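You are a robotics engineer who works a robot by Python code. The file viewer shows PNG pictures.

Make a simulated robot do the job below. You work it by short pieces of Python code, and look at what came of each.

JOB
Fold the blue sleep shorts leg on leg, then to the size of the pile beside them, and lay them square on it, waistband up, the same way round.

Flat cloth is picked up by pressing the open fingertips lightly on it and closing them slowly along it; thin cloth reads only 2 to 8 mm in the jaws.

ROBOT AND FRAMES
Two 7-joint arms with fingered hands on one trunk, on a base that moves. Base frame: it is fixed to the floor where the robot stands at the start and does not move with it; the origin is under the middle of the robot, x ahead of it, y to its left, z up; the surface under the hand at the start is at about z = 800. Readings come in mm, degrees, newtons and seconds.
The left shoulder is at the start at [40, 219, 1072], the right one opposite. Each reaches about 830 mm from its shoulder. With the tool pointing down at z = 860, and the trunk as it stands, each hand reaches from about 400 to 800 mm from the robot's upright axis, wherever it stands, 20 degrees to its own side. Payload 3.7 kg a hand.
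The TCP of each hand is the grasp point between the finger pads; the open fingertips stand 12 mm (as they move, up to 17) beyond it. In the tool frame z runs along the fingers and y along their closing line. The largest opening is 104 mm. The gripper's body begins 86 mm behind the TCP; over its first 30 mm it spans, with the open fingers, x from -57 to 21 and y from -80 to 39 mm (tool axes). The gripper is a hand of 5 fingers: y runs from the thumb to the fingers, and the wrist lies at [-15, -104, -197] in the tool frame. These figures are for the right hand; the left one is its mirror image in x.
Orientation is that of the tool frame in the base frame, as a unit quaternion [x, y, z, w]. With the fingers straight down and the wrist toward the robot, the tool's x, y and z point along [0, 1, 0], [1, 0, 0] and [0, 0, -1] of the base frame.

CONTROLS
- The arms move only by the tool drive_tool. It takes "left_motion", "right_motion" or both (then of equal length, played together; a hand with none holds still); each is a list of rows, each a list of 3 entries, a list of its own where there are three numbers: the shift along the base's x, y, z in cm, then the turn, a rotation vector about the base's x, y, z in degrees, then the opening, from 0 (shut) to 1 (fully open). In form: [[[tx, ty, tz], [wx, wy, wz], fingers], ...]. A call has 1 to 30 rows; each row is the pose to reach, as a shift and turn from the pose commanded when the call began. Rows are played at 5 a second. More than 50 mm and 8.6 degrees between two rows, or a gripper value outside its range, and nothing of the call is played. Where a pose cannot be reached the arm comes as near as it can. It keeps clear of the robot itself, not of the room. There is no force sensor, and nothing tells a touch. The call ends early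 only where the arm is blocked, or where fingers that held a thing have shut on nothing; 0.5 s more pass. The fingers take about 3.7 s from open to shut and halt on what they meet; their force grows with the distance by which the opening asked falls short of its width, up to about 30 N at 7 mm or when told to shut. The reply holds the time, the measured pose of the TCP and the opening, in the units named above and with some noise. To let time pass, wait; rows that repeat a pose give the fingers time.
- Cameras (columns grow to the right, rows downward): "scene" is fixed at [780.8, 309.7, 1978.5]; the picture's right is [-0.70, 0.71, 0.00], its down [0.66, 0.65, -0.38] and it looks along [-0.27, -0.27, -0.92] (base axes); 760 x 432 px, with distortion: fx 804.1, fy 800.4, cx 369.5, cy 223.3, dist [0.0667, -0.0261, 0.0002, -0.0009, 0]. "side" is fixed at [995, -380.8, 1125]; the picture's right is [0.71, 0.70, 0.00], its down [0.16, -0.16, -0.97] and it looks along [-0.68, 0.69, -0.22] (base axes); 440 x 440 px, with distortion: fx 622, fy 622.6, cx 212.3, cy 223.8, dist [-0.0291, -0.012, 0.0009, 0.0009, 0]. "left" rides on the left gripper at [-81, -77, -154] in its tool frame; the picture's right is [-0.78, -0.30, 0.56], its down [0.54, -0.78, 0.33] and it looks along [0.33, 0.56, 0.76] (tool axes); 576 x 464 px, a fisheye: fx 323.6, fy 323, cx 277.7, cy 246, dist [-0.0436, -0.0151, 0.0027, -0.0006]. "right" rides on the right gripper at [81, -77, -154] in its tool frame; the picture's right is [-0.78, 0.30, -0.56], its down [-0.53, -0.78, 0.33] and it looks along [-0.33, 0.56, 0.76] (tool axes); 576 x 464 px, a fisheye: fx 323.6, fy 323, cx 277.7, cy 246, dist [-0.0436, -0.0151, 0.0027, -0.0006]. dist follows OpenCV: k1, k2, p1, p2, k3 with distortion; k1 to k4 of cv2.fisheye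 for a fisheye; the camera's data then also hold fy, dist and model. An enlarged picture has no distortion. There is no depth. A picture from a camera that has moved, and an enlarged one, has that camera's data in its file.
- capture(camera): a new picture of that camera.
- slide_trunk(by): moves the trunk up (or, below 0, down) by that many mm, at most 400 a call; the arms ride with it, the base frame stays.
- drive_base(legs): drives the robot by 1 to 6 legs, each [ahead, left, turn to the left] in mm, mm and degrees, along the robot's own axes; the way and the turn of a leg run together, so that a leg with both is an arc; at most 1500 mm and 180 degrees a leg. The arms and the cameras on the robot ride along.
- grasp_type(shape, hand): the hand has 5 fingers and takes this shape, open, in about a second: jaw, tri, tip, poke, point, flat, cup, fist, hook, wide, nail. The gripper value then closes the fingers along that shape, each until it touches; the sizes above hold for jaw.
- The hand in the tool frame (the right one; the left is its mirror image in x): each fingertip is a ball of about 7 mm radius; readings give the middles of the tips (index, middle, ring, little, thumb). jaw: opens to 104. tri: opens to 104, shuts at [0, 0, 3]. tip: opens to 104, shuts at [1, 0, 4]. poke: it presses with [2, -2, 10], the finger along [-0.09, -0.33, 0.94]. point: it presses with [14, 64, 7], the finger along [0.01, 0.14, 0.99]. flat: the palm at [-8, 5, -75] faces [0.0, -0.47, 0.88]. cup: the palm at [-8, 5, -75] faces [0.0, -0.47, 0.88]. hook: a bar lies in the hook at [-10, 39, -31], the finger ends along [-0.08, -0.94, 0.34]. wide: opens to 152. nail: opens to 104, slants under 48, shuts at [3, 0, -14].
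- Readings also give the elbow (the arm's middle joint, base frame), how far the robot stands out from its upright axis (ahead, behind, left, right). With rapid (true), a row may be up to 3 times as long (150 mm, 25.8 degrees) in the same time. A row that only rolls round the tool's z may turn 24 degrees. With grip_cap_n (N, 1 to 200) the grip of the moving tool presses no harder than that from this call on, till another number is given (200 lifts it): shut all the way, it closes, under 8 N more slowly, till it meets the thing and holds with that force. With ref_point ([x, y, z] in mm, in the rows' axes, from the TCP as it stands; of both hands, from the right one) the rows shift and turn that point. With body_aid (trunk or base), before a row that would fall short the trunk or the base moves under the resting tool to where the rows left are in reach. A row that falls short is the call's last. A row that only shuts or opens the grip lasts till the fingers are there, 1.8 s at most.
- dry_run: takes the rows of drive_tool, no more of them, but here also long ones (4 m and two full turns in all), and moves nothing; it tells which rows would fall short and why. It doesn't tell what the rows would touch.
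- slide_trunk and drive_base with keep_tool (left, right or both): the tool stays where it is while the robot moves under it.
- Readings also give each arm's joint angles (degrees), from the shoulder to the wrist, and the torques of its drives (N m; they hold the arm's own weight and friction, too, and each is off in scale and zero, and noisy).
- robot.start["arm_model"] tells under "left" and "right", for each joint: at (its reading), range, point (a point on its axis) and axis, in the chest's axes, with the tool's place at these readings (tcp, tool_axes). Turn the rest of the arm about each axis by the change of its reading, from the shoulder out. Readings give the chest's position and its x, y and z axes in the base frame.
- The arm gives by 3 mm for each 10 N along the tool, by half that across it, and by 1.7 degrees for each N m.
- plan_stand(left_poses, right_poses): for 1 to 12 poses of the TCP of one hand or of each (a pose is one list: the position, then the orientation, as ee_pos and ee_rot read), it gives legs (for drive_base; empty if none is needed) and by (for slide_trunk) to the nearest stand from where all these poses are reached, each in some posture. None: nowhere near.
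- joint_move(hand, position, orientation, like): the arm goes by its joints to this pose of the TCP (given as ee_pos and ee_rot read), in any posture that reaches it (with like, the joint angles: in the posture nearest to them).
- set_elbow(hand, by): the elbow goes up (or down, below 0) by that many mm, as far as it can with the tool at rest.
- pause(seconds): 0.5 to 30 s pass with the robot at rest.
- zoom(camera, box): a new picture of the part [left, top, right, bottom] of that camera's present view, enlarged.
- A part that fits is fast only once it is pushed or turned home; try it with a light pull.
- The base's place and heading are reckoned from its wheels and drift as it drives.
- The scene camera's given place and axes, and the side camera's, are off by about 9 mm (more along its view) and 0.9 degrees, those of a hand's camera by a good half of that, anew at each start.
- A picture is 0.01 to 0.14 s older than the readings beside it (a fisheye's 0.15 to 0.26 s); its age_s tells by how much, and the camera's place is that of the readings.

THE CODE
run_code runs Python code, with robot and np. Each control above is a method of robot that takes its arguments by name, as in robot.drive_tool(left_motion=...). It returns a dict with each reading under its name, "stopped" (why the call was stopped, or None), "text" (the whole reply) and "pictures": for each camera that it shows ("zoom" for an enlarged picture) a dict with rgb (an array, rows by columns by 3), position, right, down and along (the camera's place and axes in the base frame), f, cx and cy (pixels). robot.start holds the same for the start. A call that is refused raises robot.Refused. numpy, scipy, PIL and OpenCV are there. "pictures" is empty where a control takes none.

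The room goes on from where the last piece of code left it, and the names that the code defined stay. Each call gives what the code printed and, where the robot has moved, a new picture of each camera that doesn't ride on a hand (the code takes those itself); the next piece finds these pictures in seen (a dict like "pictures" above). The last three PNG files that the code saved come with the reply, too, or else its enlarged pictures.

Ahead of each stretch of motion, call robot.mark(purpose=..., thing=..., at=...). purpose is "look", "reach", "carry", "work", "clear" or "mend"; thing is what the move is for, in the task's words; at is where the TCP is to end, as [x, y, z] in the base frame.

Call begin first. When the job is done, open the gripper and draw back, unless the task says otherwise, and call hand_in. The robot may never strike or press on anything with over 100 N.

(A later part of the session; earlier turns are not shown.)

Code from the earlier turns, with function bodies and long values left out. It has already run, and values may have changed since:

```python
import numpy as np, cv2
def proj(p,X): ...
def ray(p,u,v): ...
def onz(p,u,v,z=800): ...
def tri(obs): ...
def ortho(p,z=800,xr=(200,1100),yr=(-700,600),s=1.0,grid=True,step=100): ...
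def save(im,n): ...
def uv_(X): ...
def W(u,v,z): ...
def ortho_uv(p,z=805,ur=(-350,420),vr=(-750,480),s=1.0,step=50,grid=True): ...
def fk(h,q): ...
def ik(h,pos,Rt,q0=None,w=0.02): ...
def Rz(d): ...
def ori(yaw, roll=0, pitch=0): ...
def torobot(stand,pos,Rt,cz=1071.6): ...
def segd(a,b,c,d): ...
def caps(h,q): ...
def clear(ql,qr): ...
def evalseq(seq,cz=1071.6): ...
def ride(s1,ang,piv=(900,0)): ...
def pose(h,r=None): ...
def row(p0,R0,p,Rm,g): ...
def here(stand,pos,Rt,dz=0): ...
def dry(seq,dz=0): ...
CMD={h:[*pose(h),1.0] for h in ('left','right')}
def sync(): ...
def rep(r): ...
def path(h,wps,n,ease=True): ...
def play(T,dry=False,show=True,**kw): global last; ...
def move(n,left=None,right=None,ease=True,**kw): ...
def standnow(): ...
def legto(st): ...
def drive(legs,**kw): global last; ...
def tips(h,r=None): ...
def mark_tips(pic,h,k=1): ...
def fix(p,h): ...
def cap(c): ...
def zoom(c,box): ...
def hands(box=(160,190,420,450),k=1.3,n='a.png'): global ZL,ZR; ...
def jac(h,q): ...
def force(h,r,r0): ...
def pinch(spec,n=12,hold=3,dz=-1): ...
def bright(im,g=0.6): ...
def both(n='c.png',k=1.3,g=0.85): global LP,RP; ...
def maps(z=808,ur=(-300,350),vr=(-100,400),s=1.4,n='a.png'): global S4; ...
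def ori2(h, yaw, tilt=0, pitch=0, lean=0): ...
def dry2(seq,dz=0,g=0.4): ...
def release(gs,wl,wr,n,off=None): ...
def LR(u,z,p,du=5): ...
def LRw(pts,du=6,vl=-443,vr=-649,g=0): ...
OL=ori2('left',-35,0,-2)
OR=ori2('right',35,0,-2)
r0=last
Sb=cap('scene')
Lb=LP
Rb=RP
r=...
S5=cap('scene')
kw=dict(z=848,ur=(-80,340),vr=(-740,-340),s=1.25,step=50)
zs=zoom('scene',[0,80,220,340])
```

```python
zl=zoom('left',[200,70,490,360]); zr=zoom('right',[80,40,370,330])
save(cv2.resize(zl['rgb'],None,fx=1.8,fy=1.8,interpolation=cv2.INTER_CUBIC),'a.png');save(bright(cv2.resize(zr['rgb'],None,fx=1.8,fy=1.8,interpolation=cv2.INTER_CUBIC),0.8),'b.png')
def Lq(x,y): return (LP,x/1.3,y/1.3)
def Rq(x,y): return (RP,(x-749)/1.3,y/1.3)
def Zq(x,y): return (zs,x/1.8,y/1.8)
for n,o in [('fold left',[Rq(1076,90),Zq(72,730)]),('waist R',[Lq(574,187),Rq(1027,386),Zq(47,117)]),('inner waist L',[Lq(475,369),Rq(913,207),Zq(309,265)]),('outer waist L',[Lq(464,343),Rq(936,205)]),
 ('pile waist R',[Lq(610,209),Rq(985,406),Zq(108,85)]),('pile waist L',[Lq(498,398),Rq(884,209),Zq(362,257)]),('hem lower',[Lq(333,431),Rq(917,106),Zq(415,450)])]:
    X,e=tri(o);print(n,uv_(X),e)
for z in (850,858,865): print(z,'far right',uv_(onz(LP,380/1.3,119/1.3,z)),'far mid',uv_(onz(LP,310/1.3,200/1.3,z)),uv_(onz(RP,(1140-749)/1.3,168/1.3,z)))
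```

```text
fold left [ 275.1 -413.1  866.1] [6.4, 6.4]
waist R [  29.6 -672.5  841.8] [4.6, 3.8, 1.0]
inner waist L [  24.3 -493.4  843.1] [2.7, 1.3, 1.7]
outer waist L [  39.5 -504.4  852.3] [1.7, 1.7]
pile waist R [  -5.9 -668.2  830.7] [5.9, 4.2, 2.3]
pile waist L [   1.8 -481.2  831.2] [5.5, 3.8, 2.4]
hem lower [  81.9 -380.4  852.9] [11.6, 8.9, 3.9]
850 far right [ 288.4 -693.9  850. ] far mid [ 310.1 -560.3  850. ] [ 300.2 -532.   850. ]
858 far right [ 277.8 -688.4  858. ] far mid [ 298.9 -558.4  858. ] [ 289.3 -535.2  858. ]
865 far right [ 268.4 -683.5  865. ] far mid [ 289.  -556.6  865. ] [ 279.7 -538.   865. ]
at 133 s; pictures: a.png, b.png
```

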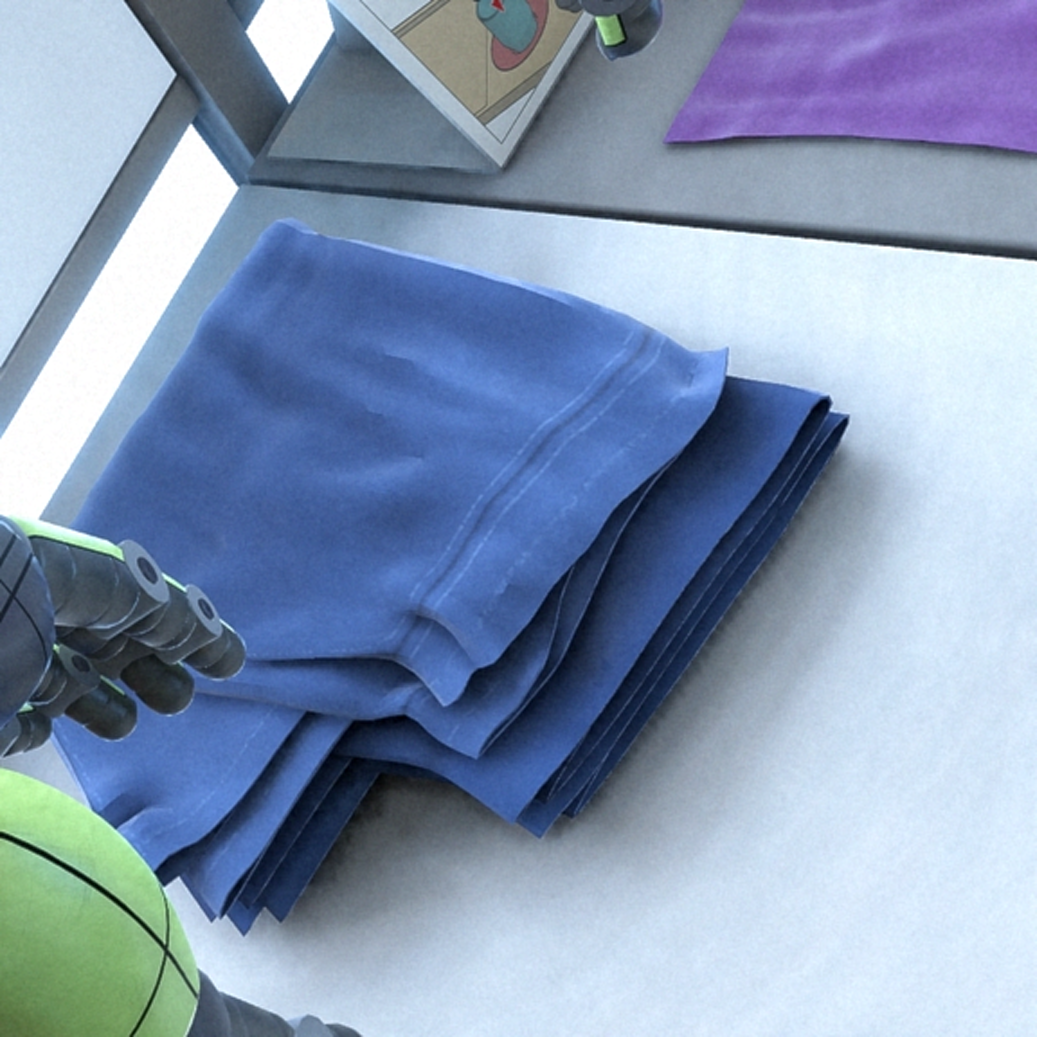

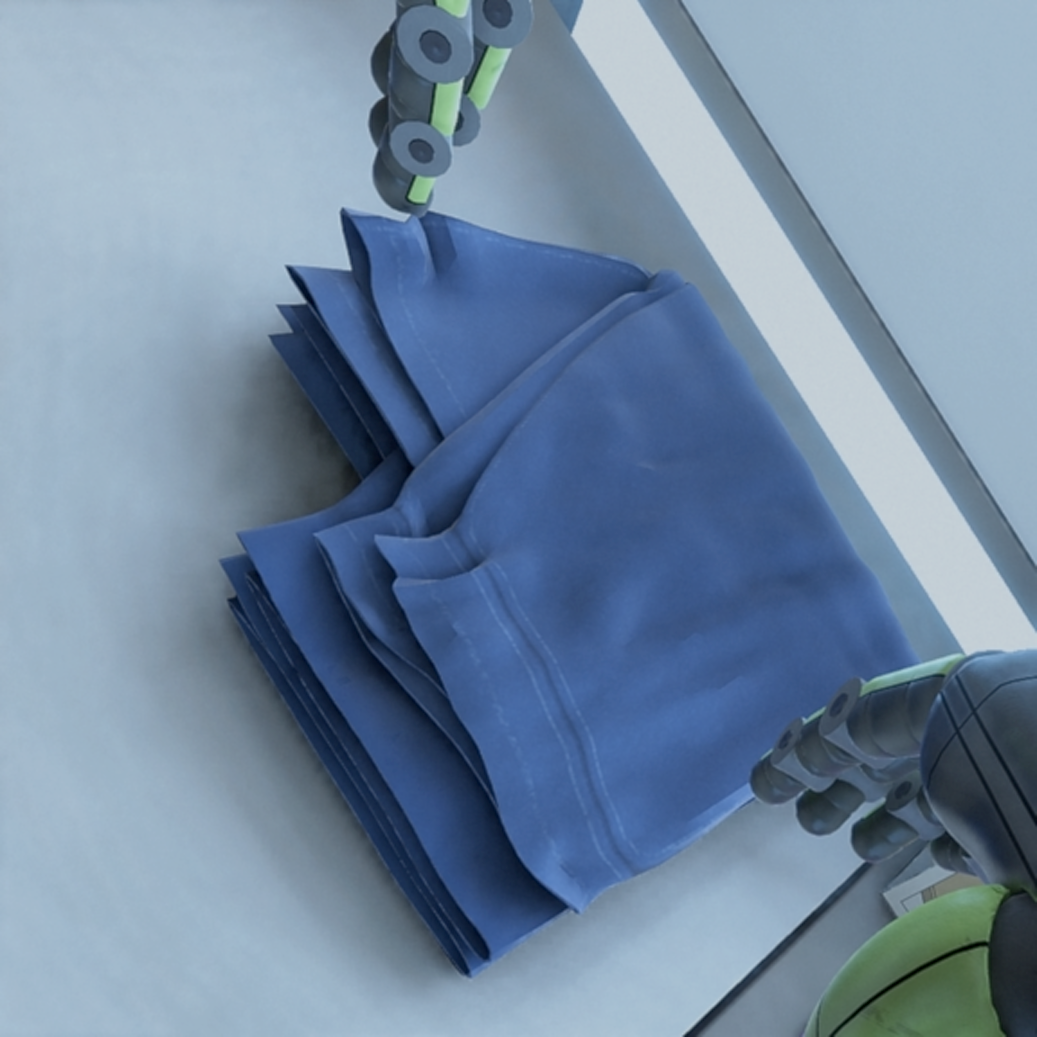

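```python
robot.mark(purpose='work',thing='waistband of the blue sleep shorts, draw it to the size of the pile',at=W(-8,-502,844).tolist())
T={}; sv={h:list(CMD[h]) for h in CMD}
for h,v,z,Om in (('left',-500,843.5,OL),('right',-666,841.5,OR)):
    u=26 if h=='left' else 23
    T[h]=path(h,[(W(u,v,885),Om,0.8),(W(u,v,z),Om,0.8)],10); CMD[h]=list(T[h][-1])
    T[h]+=path(h,[(W(u-32,v,z-1),Om,0.8)],7); CMD[h]=sv[h]
r=play(T)
print([force(h,r,r0).round(1) for h in ('left','right')])
both(g=0.8); S5=cap('scene')
kw=dict(z=836,ur=(-80,340),vr=(-740,-340),s=1.25,step=50)
save(np.hstack([ortho_uv(p,**kw) for p in (LP,RP,S5)]),'a.png')
```

```text
t 136.8 stopped None
left uv [  -4.1 -499.5  843.7] err [1.7 0.9 1.2] aerr 0.6 w 82.9 elb [-112. -140. 1016.] q [ 76.  40. -81. 129.  52. -75.  55.] tq [9.57, 0.43, 4.26, 1.05, 0.3, 0.17, 0.12]
right uv [  -7.4 -666.   841.1] err [1.6 0.4 0.6] aerr 0.4 w 82.6 elb [ -161. -1017.  1029.] q [ 75.  55. -81. 134.  56. -68.  48.] tq [7.78, 0.46, 3.47, 3.09, 0.31, 0.14, -0.04]
[array([ 3. , -1.7,  3.1]), array([4.4, 0.6, 1.8])]
at 137 s; pictures: scene, side, c.png, a.png
```

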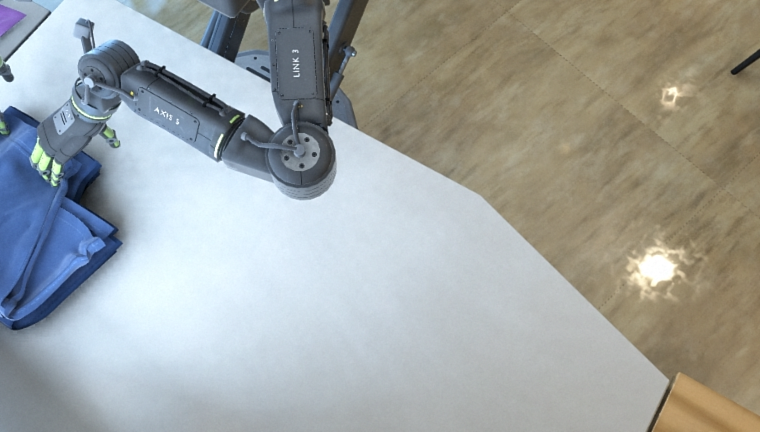

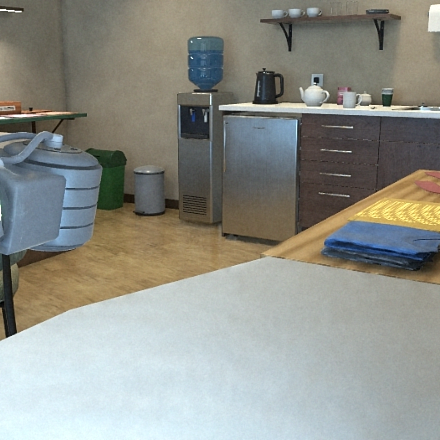

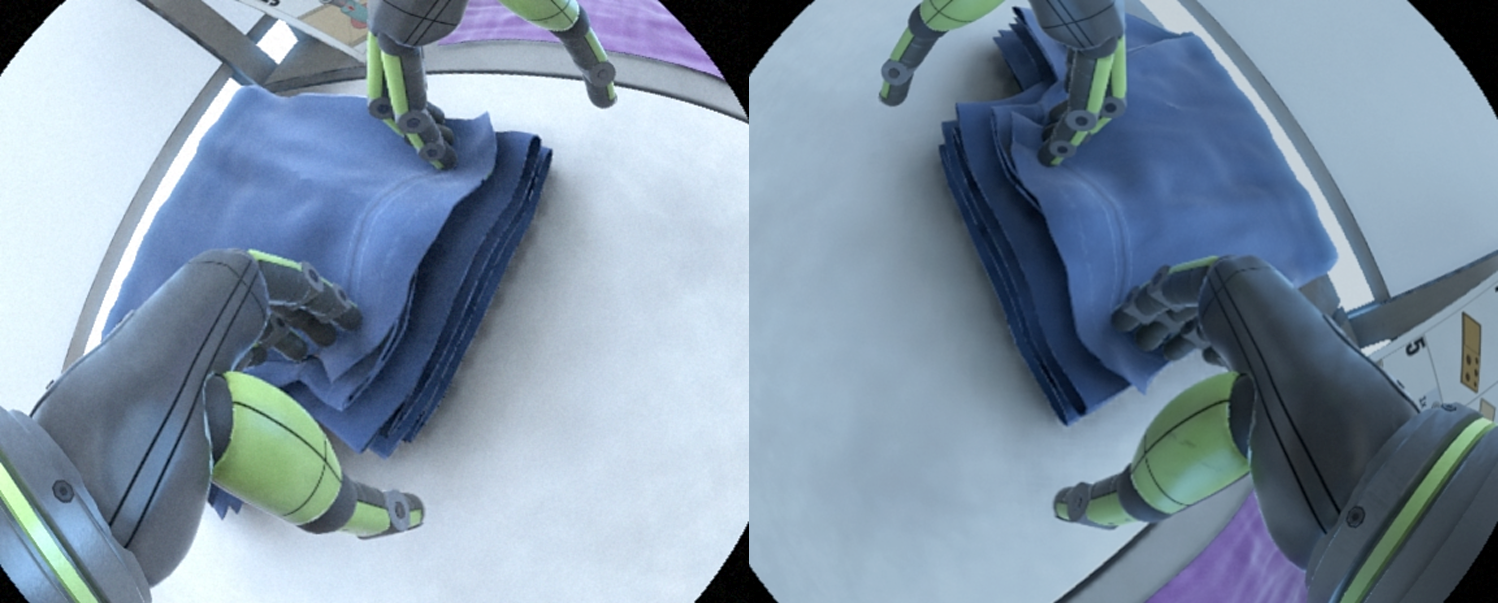

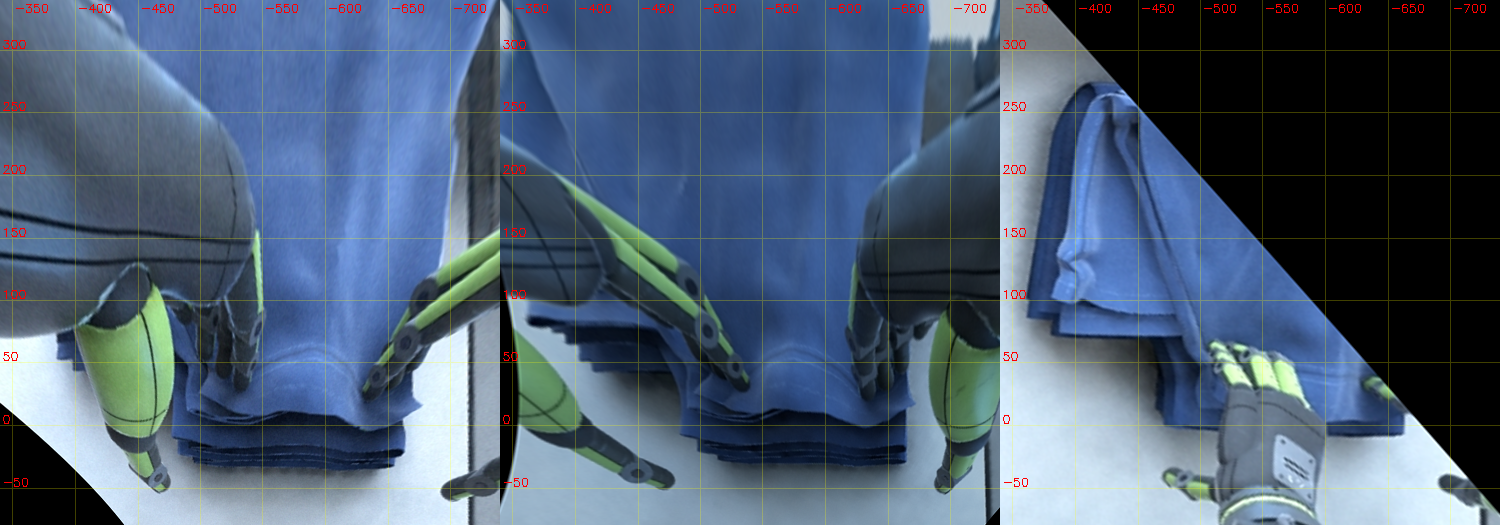

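```python
robot.mark(purpose='clear',thing='blue sleep shorts',at=W(-20,-420,1010).tolist())
r=move(10,left=[(W(-7,-499,880),OL,0.85),(W(-20,-420,1010),ori2('left',-28,0,-2),1.0)],right=[(W(-10,-667,880),OR,0.85),(W(-20,-715,1010),ori2('right',28,0,-2),1.0)])
both(g=0.8); S5=cap('scene')
kw=dict(z=848,ur=(-80,340),vr=(-740,-340),s=1.25,step=50)
save(np.hstack([ortho_uv(p,**kw) for p in (LP,RP,S5)]),'a.png')
zs=zoom('scene',[0,80,220,340]);save(bright(cv2.resize(zs['rgb'],None,fx=1.8,fy=1.8,interpolation=cv2.INTER_CUBIC),0.9),'b.png')
```

```text
t 139.4 stopped None
left uv [ -20.3 -418.8 1010.2] err [-0.5  1.1  0.2] aerr 0.4 w 97.5 elb [-151.  -91. 1102.] q [ 95.  52. -64. 131.  85. -88.  50.] tq [9.83, -1.16, 5.38, -2.99, -0.76, 0.39, 0.08]
right uv [ -20.7 -714.8 1009.4] err [-0.7  0.  -0.6] aerr 0.4 w 98.0 elb [ -182. -1035.  1104.] q [ 97.  60. -66. 131.  89. -85.  45.] tq [8.55, -1.4, 4.19, -1.88, -0.76, 0.41, 0.01]
at 140 s; pictures: scene, side, c.png, a.png, b.png
```

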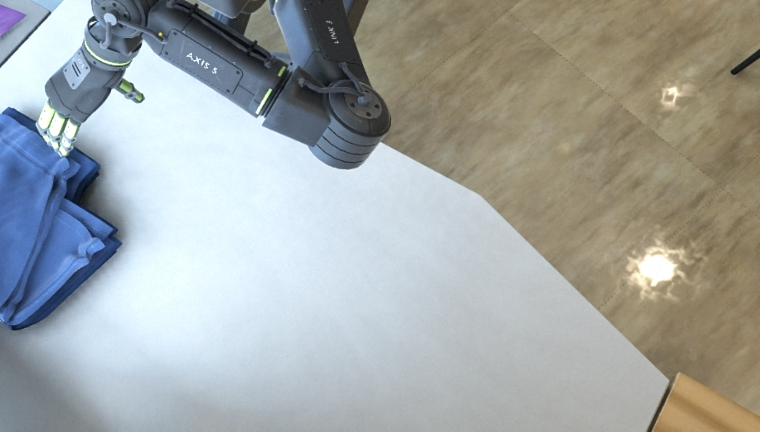

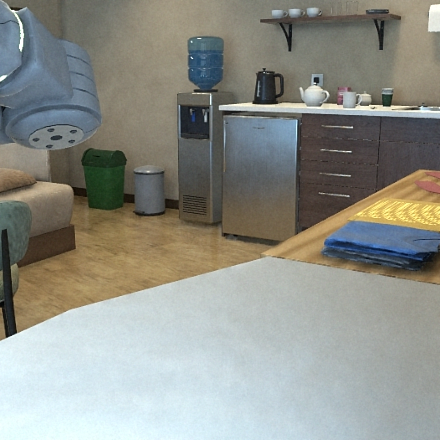

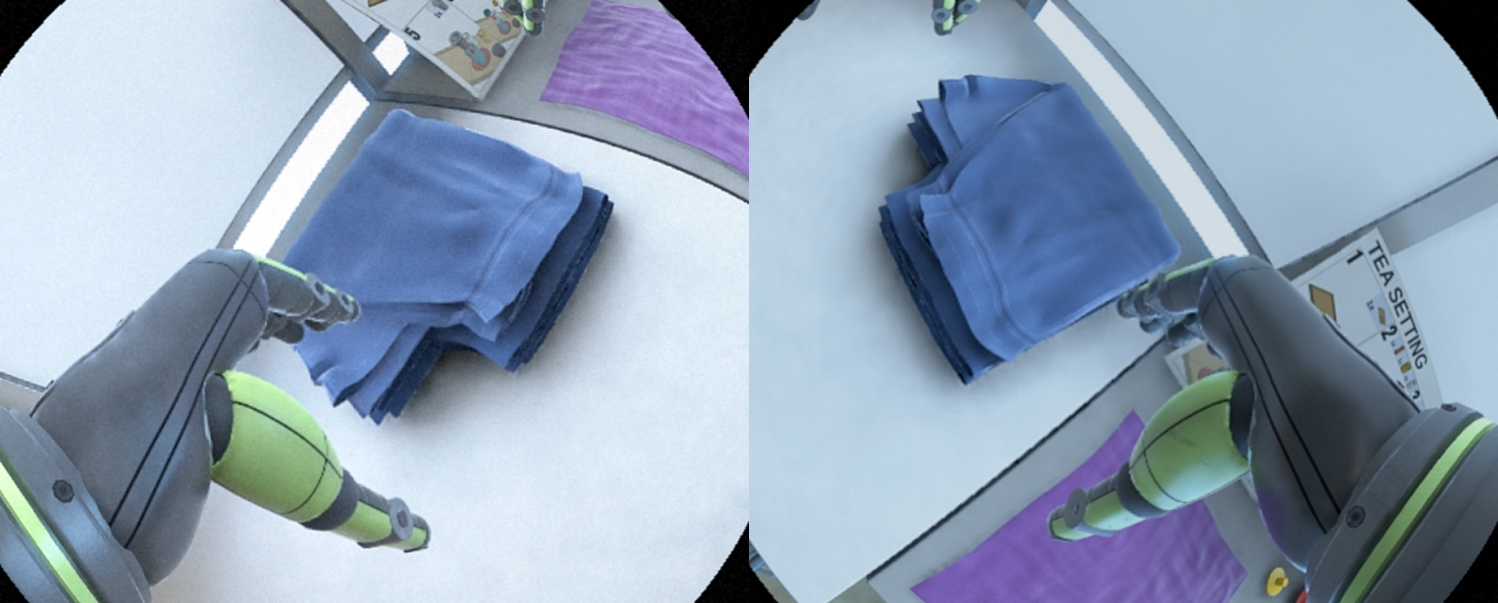

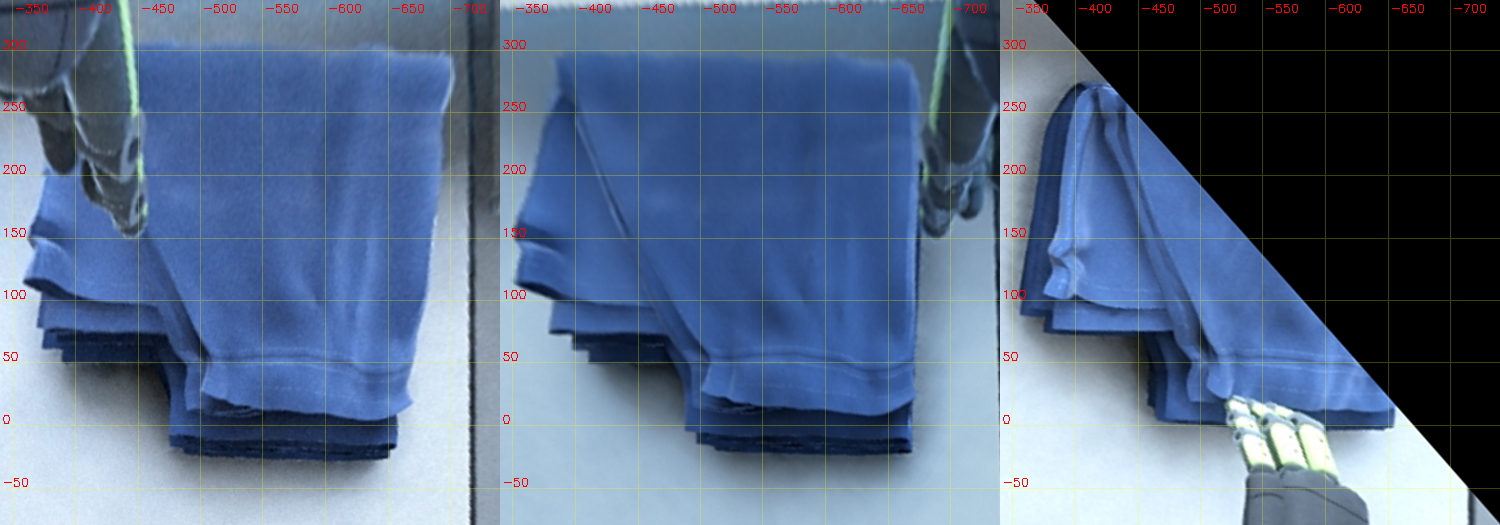

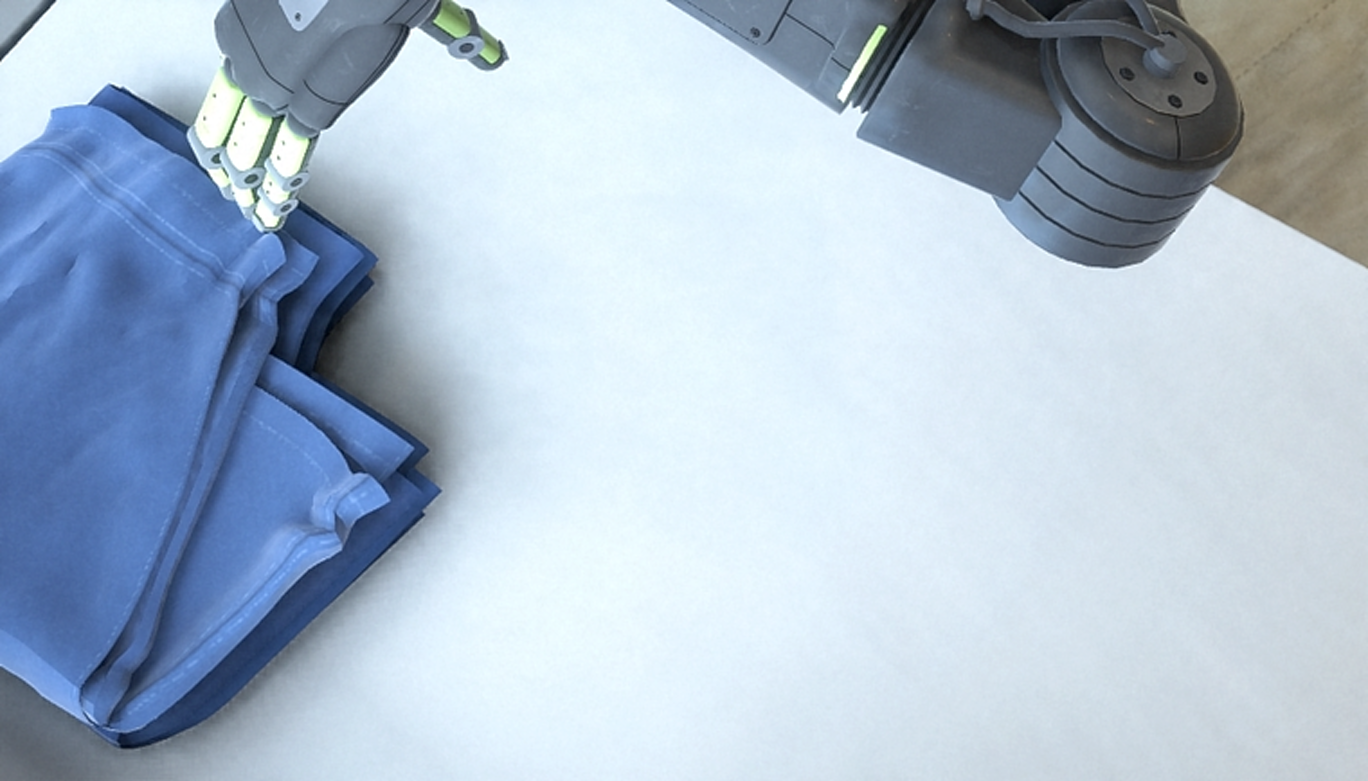

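```python
from PIL import Image
r1=robot.capture(camera="scene"); r2=robot.capture(camera="side")
Image.fromarray(r1["pictures"]["scene"]["rgb"]).save("final_scene.png")
Image.fromarray(r2["pictures"]["side"]["rgb"]).save("final_side.png")
print(r2["text"][:1500])
```

```text
taken
at 142 s; pictures: final_scene.png, final_side.png
```

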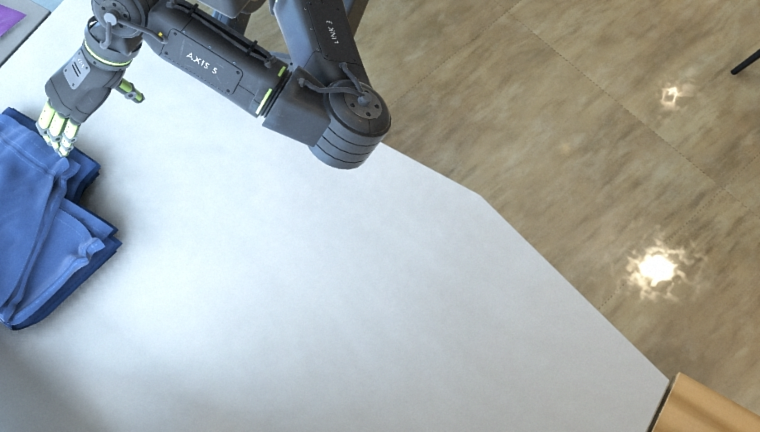

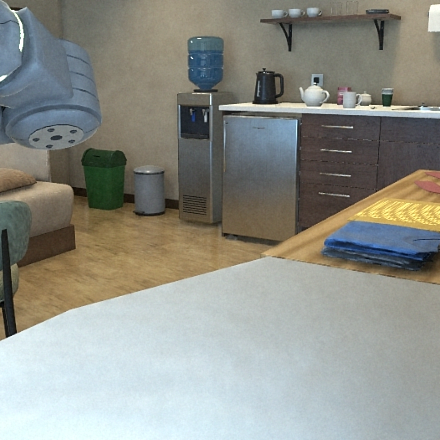

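```python
a=robot.capture(camera="left"); b=robot.capture(camera="right")
Image.fromarray(a["pictures"]["left"]["rgb"]).resize((1152,928)).save("final_left.png")
Image.fromarray(b["pictures"]["right"]["rgb"]).resize((1152,928)).save("final_right.png")
```

```text
at 144 s; pictures: final_left.png, final_right.png
```

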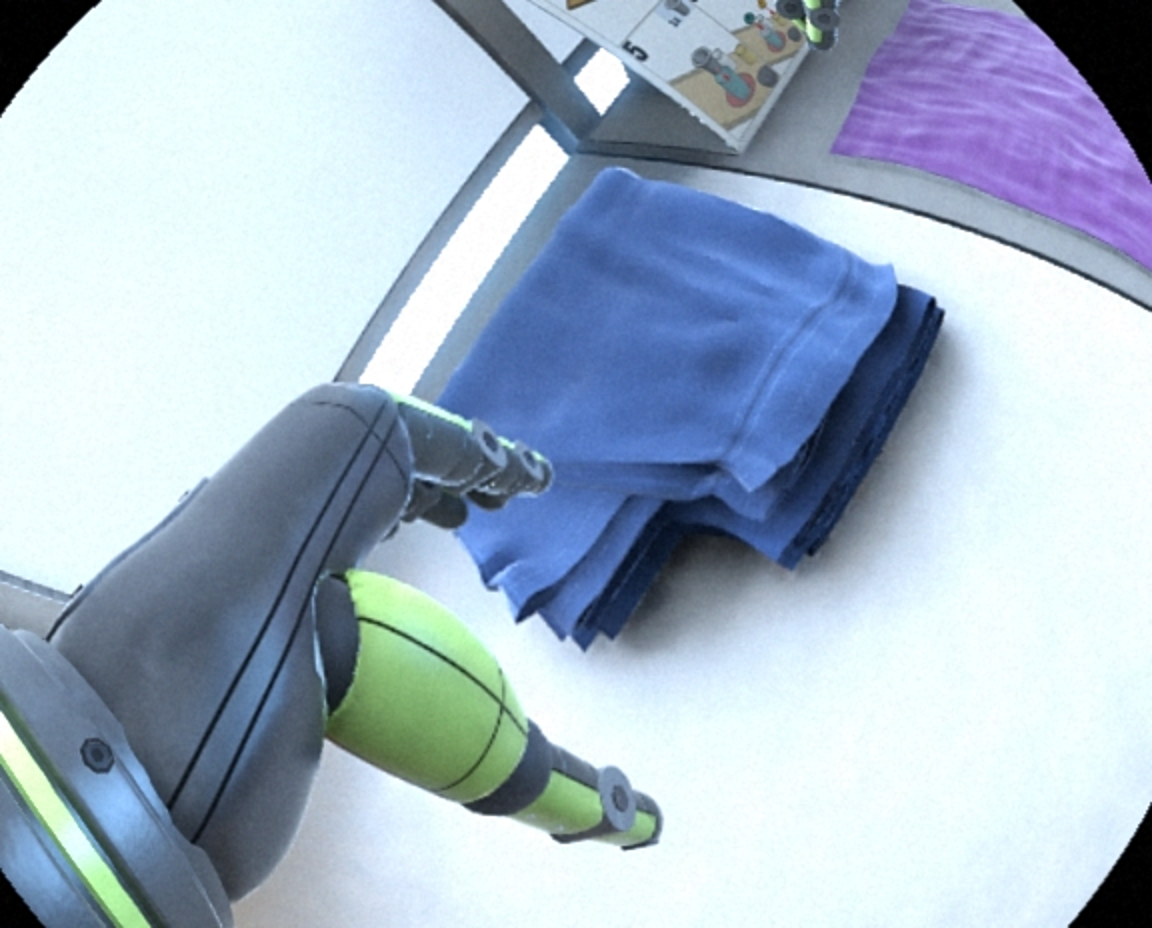

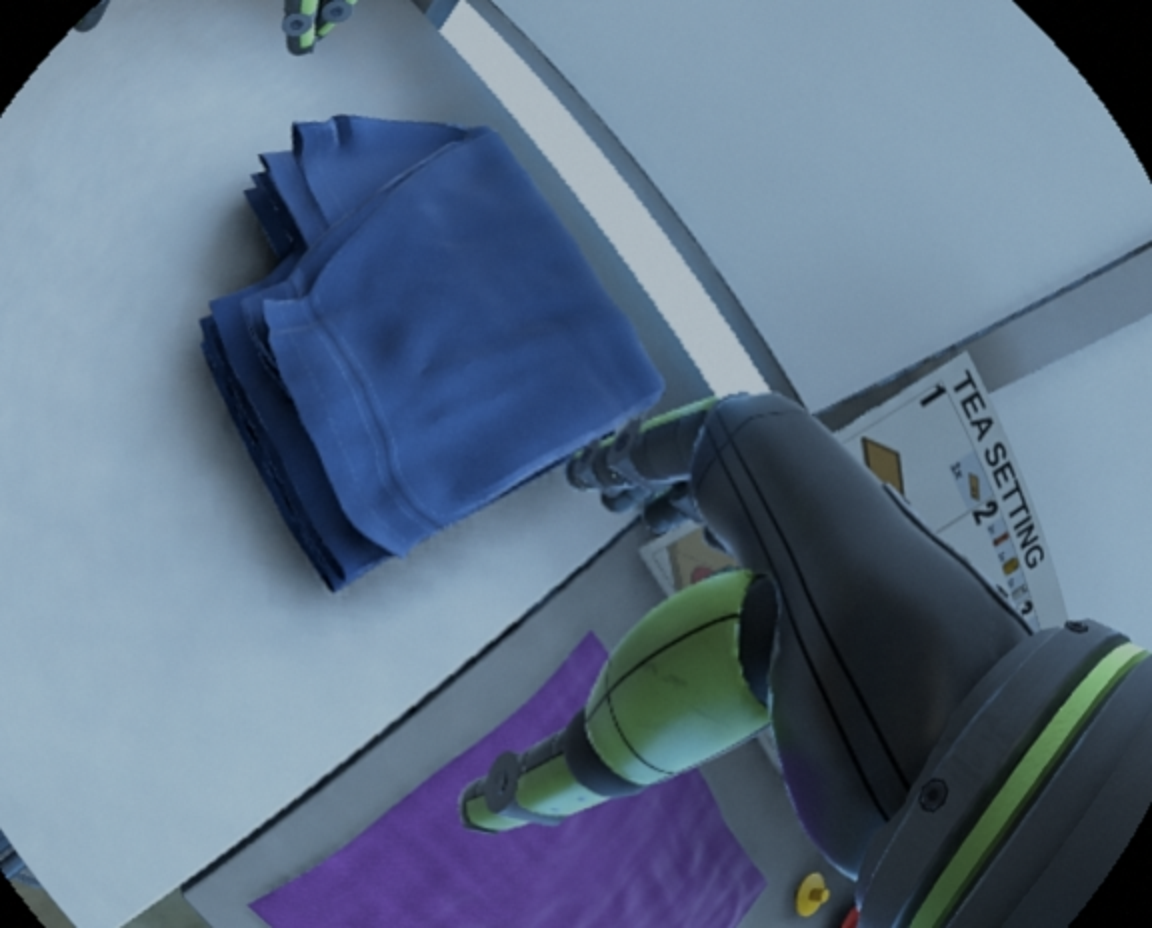

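Request:
hand_in()

```text
Handed in.
```

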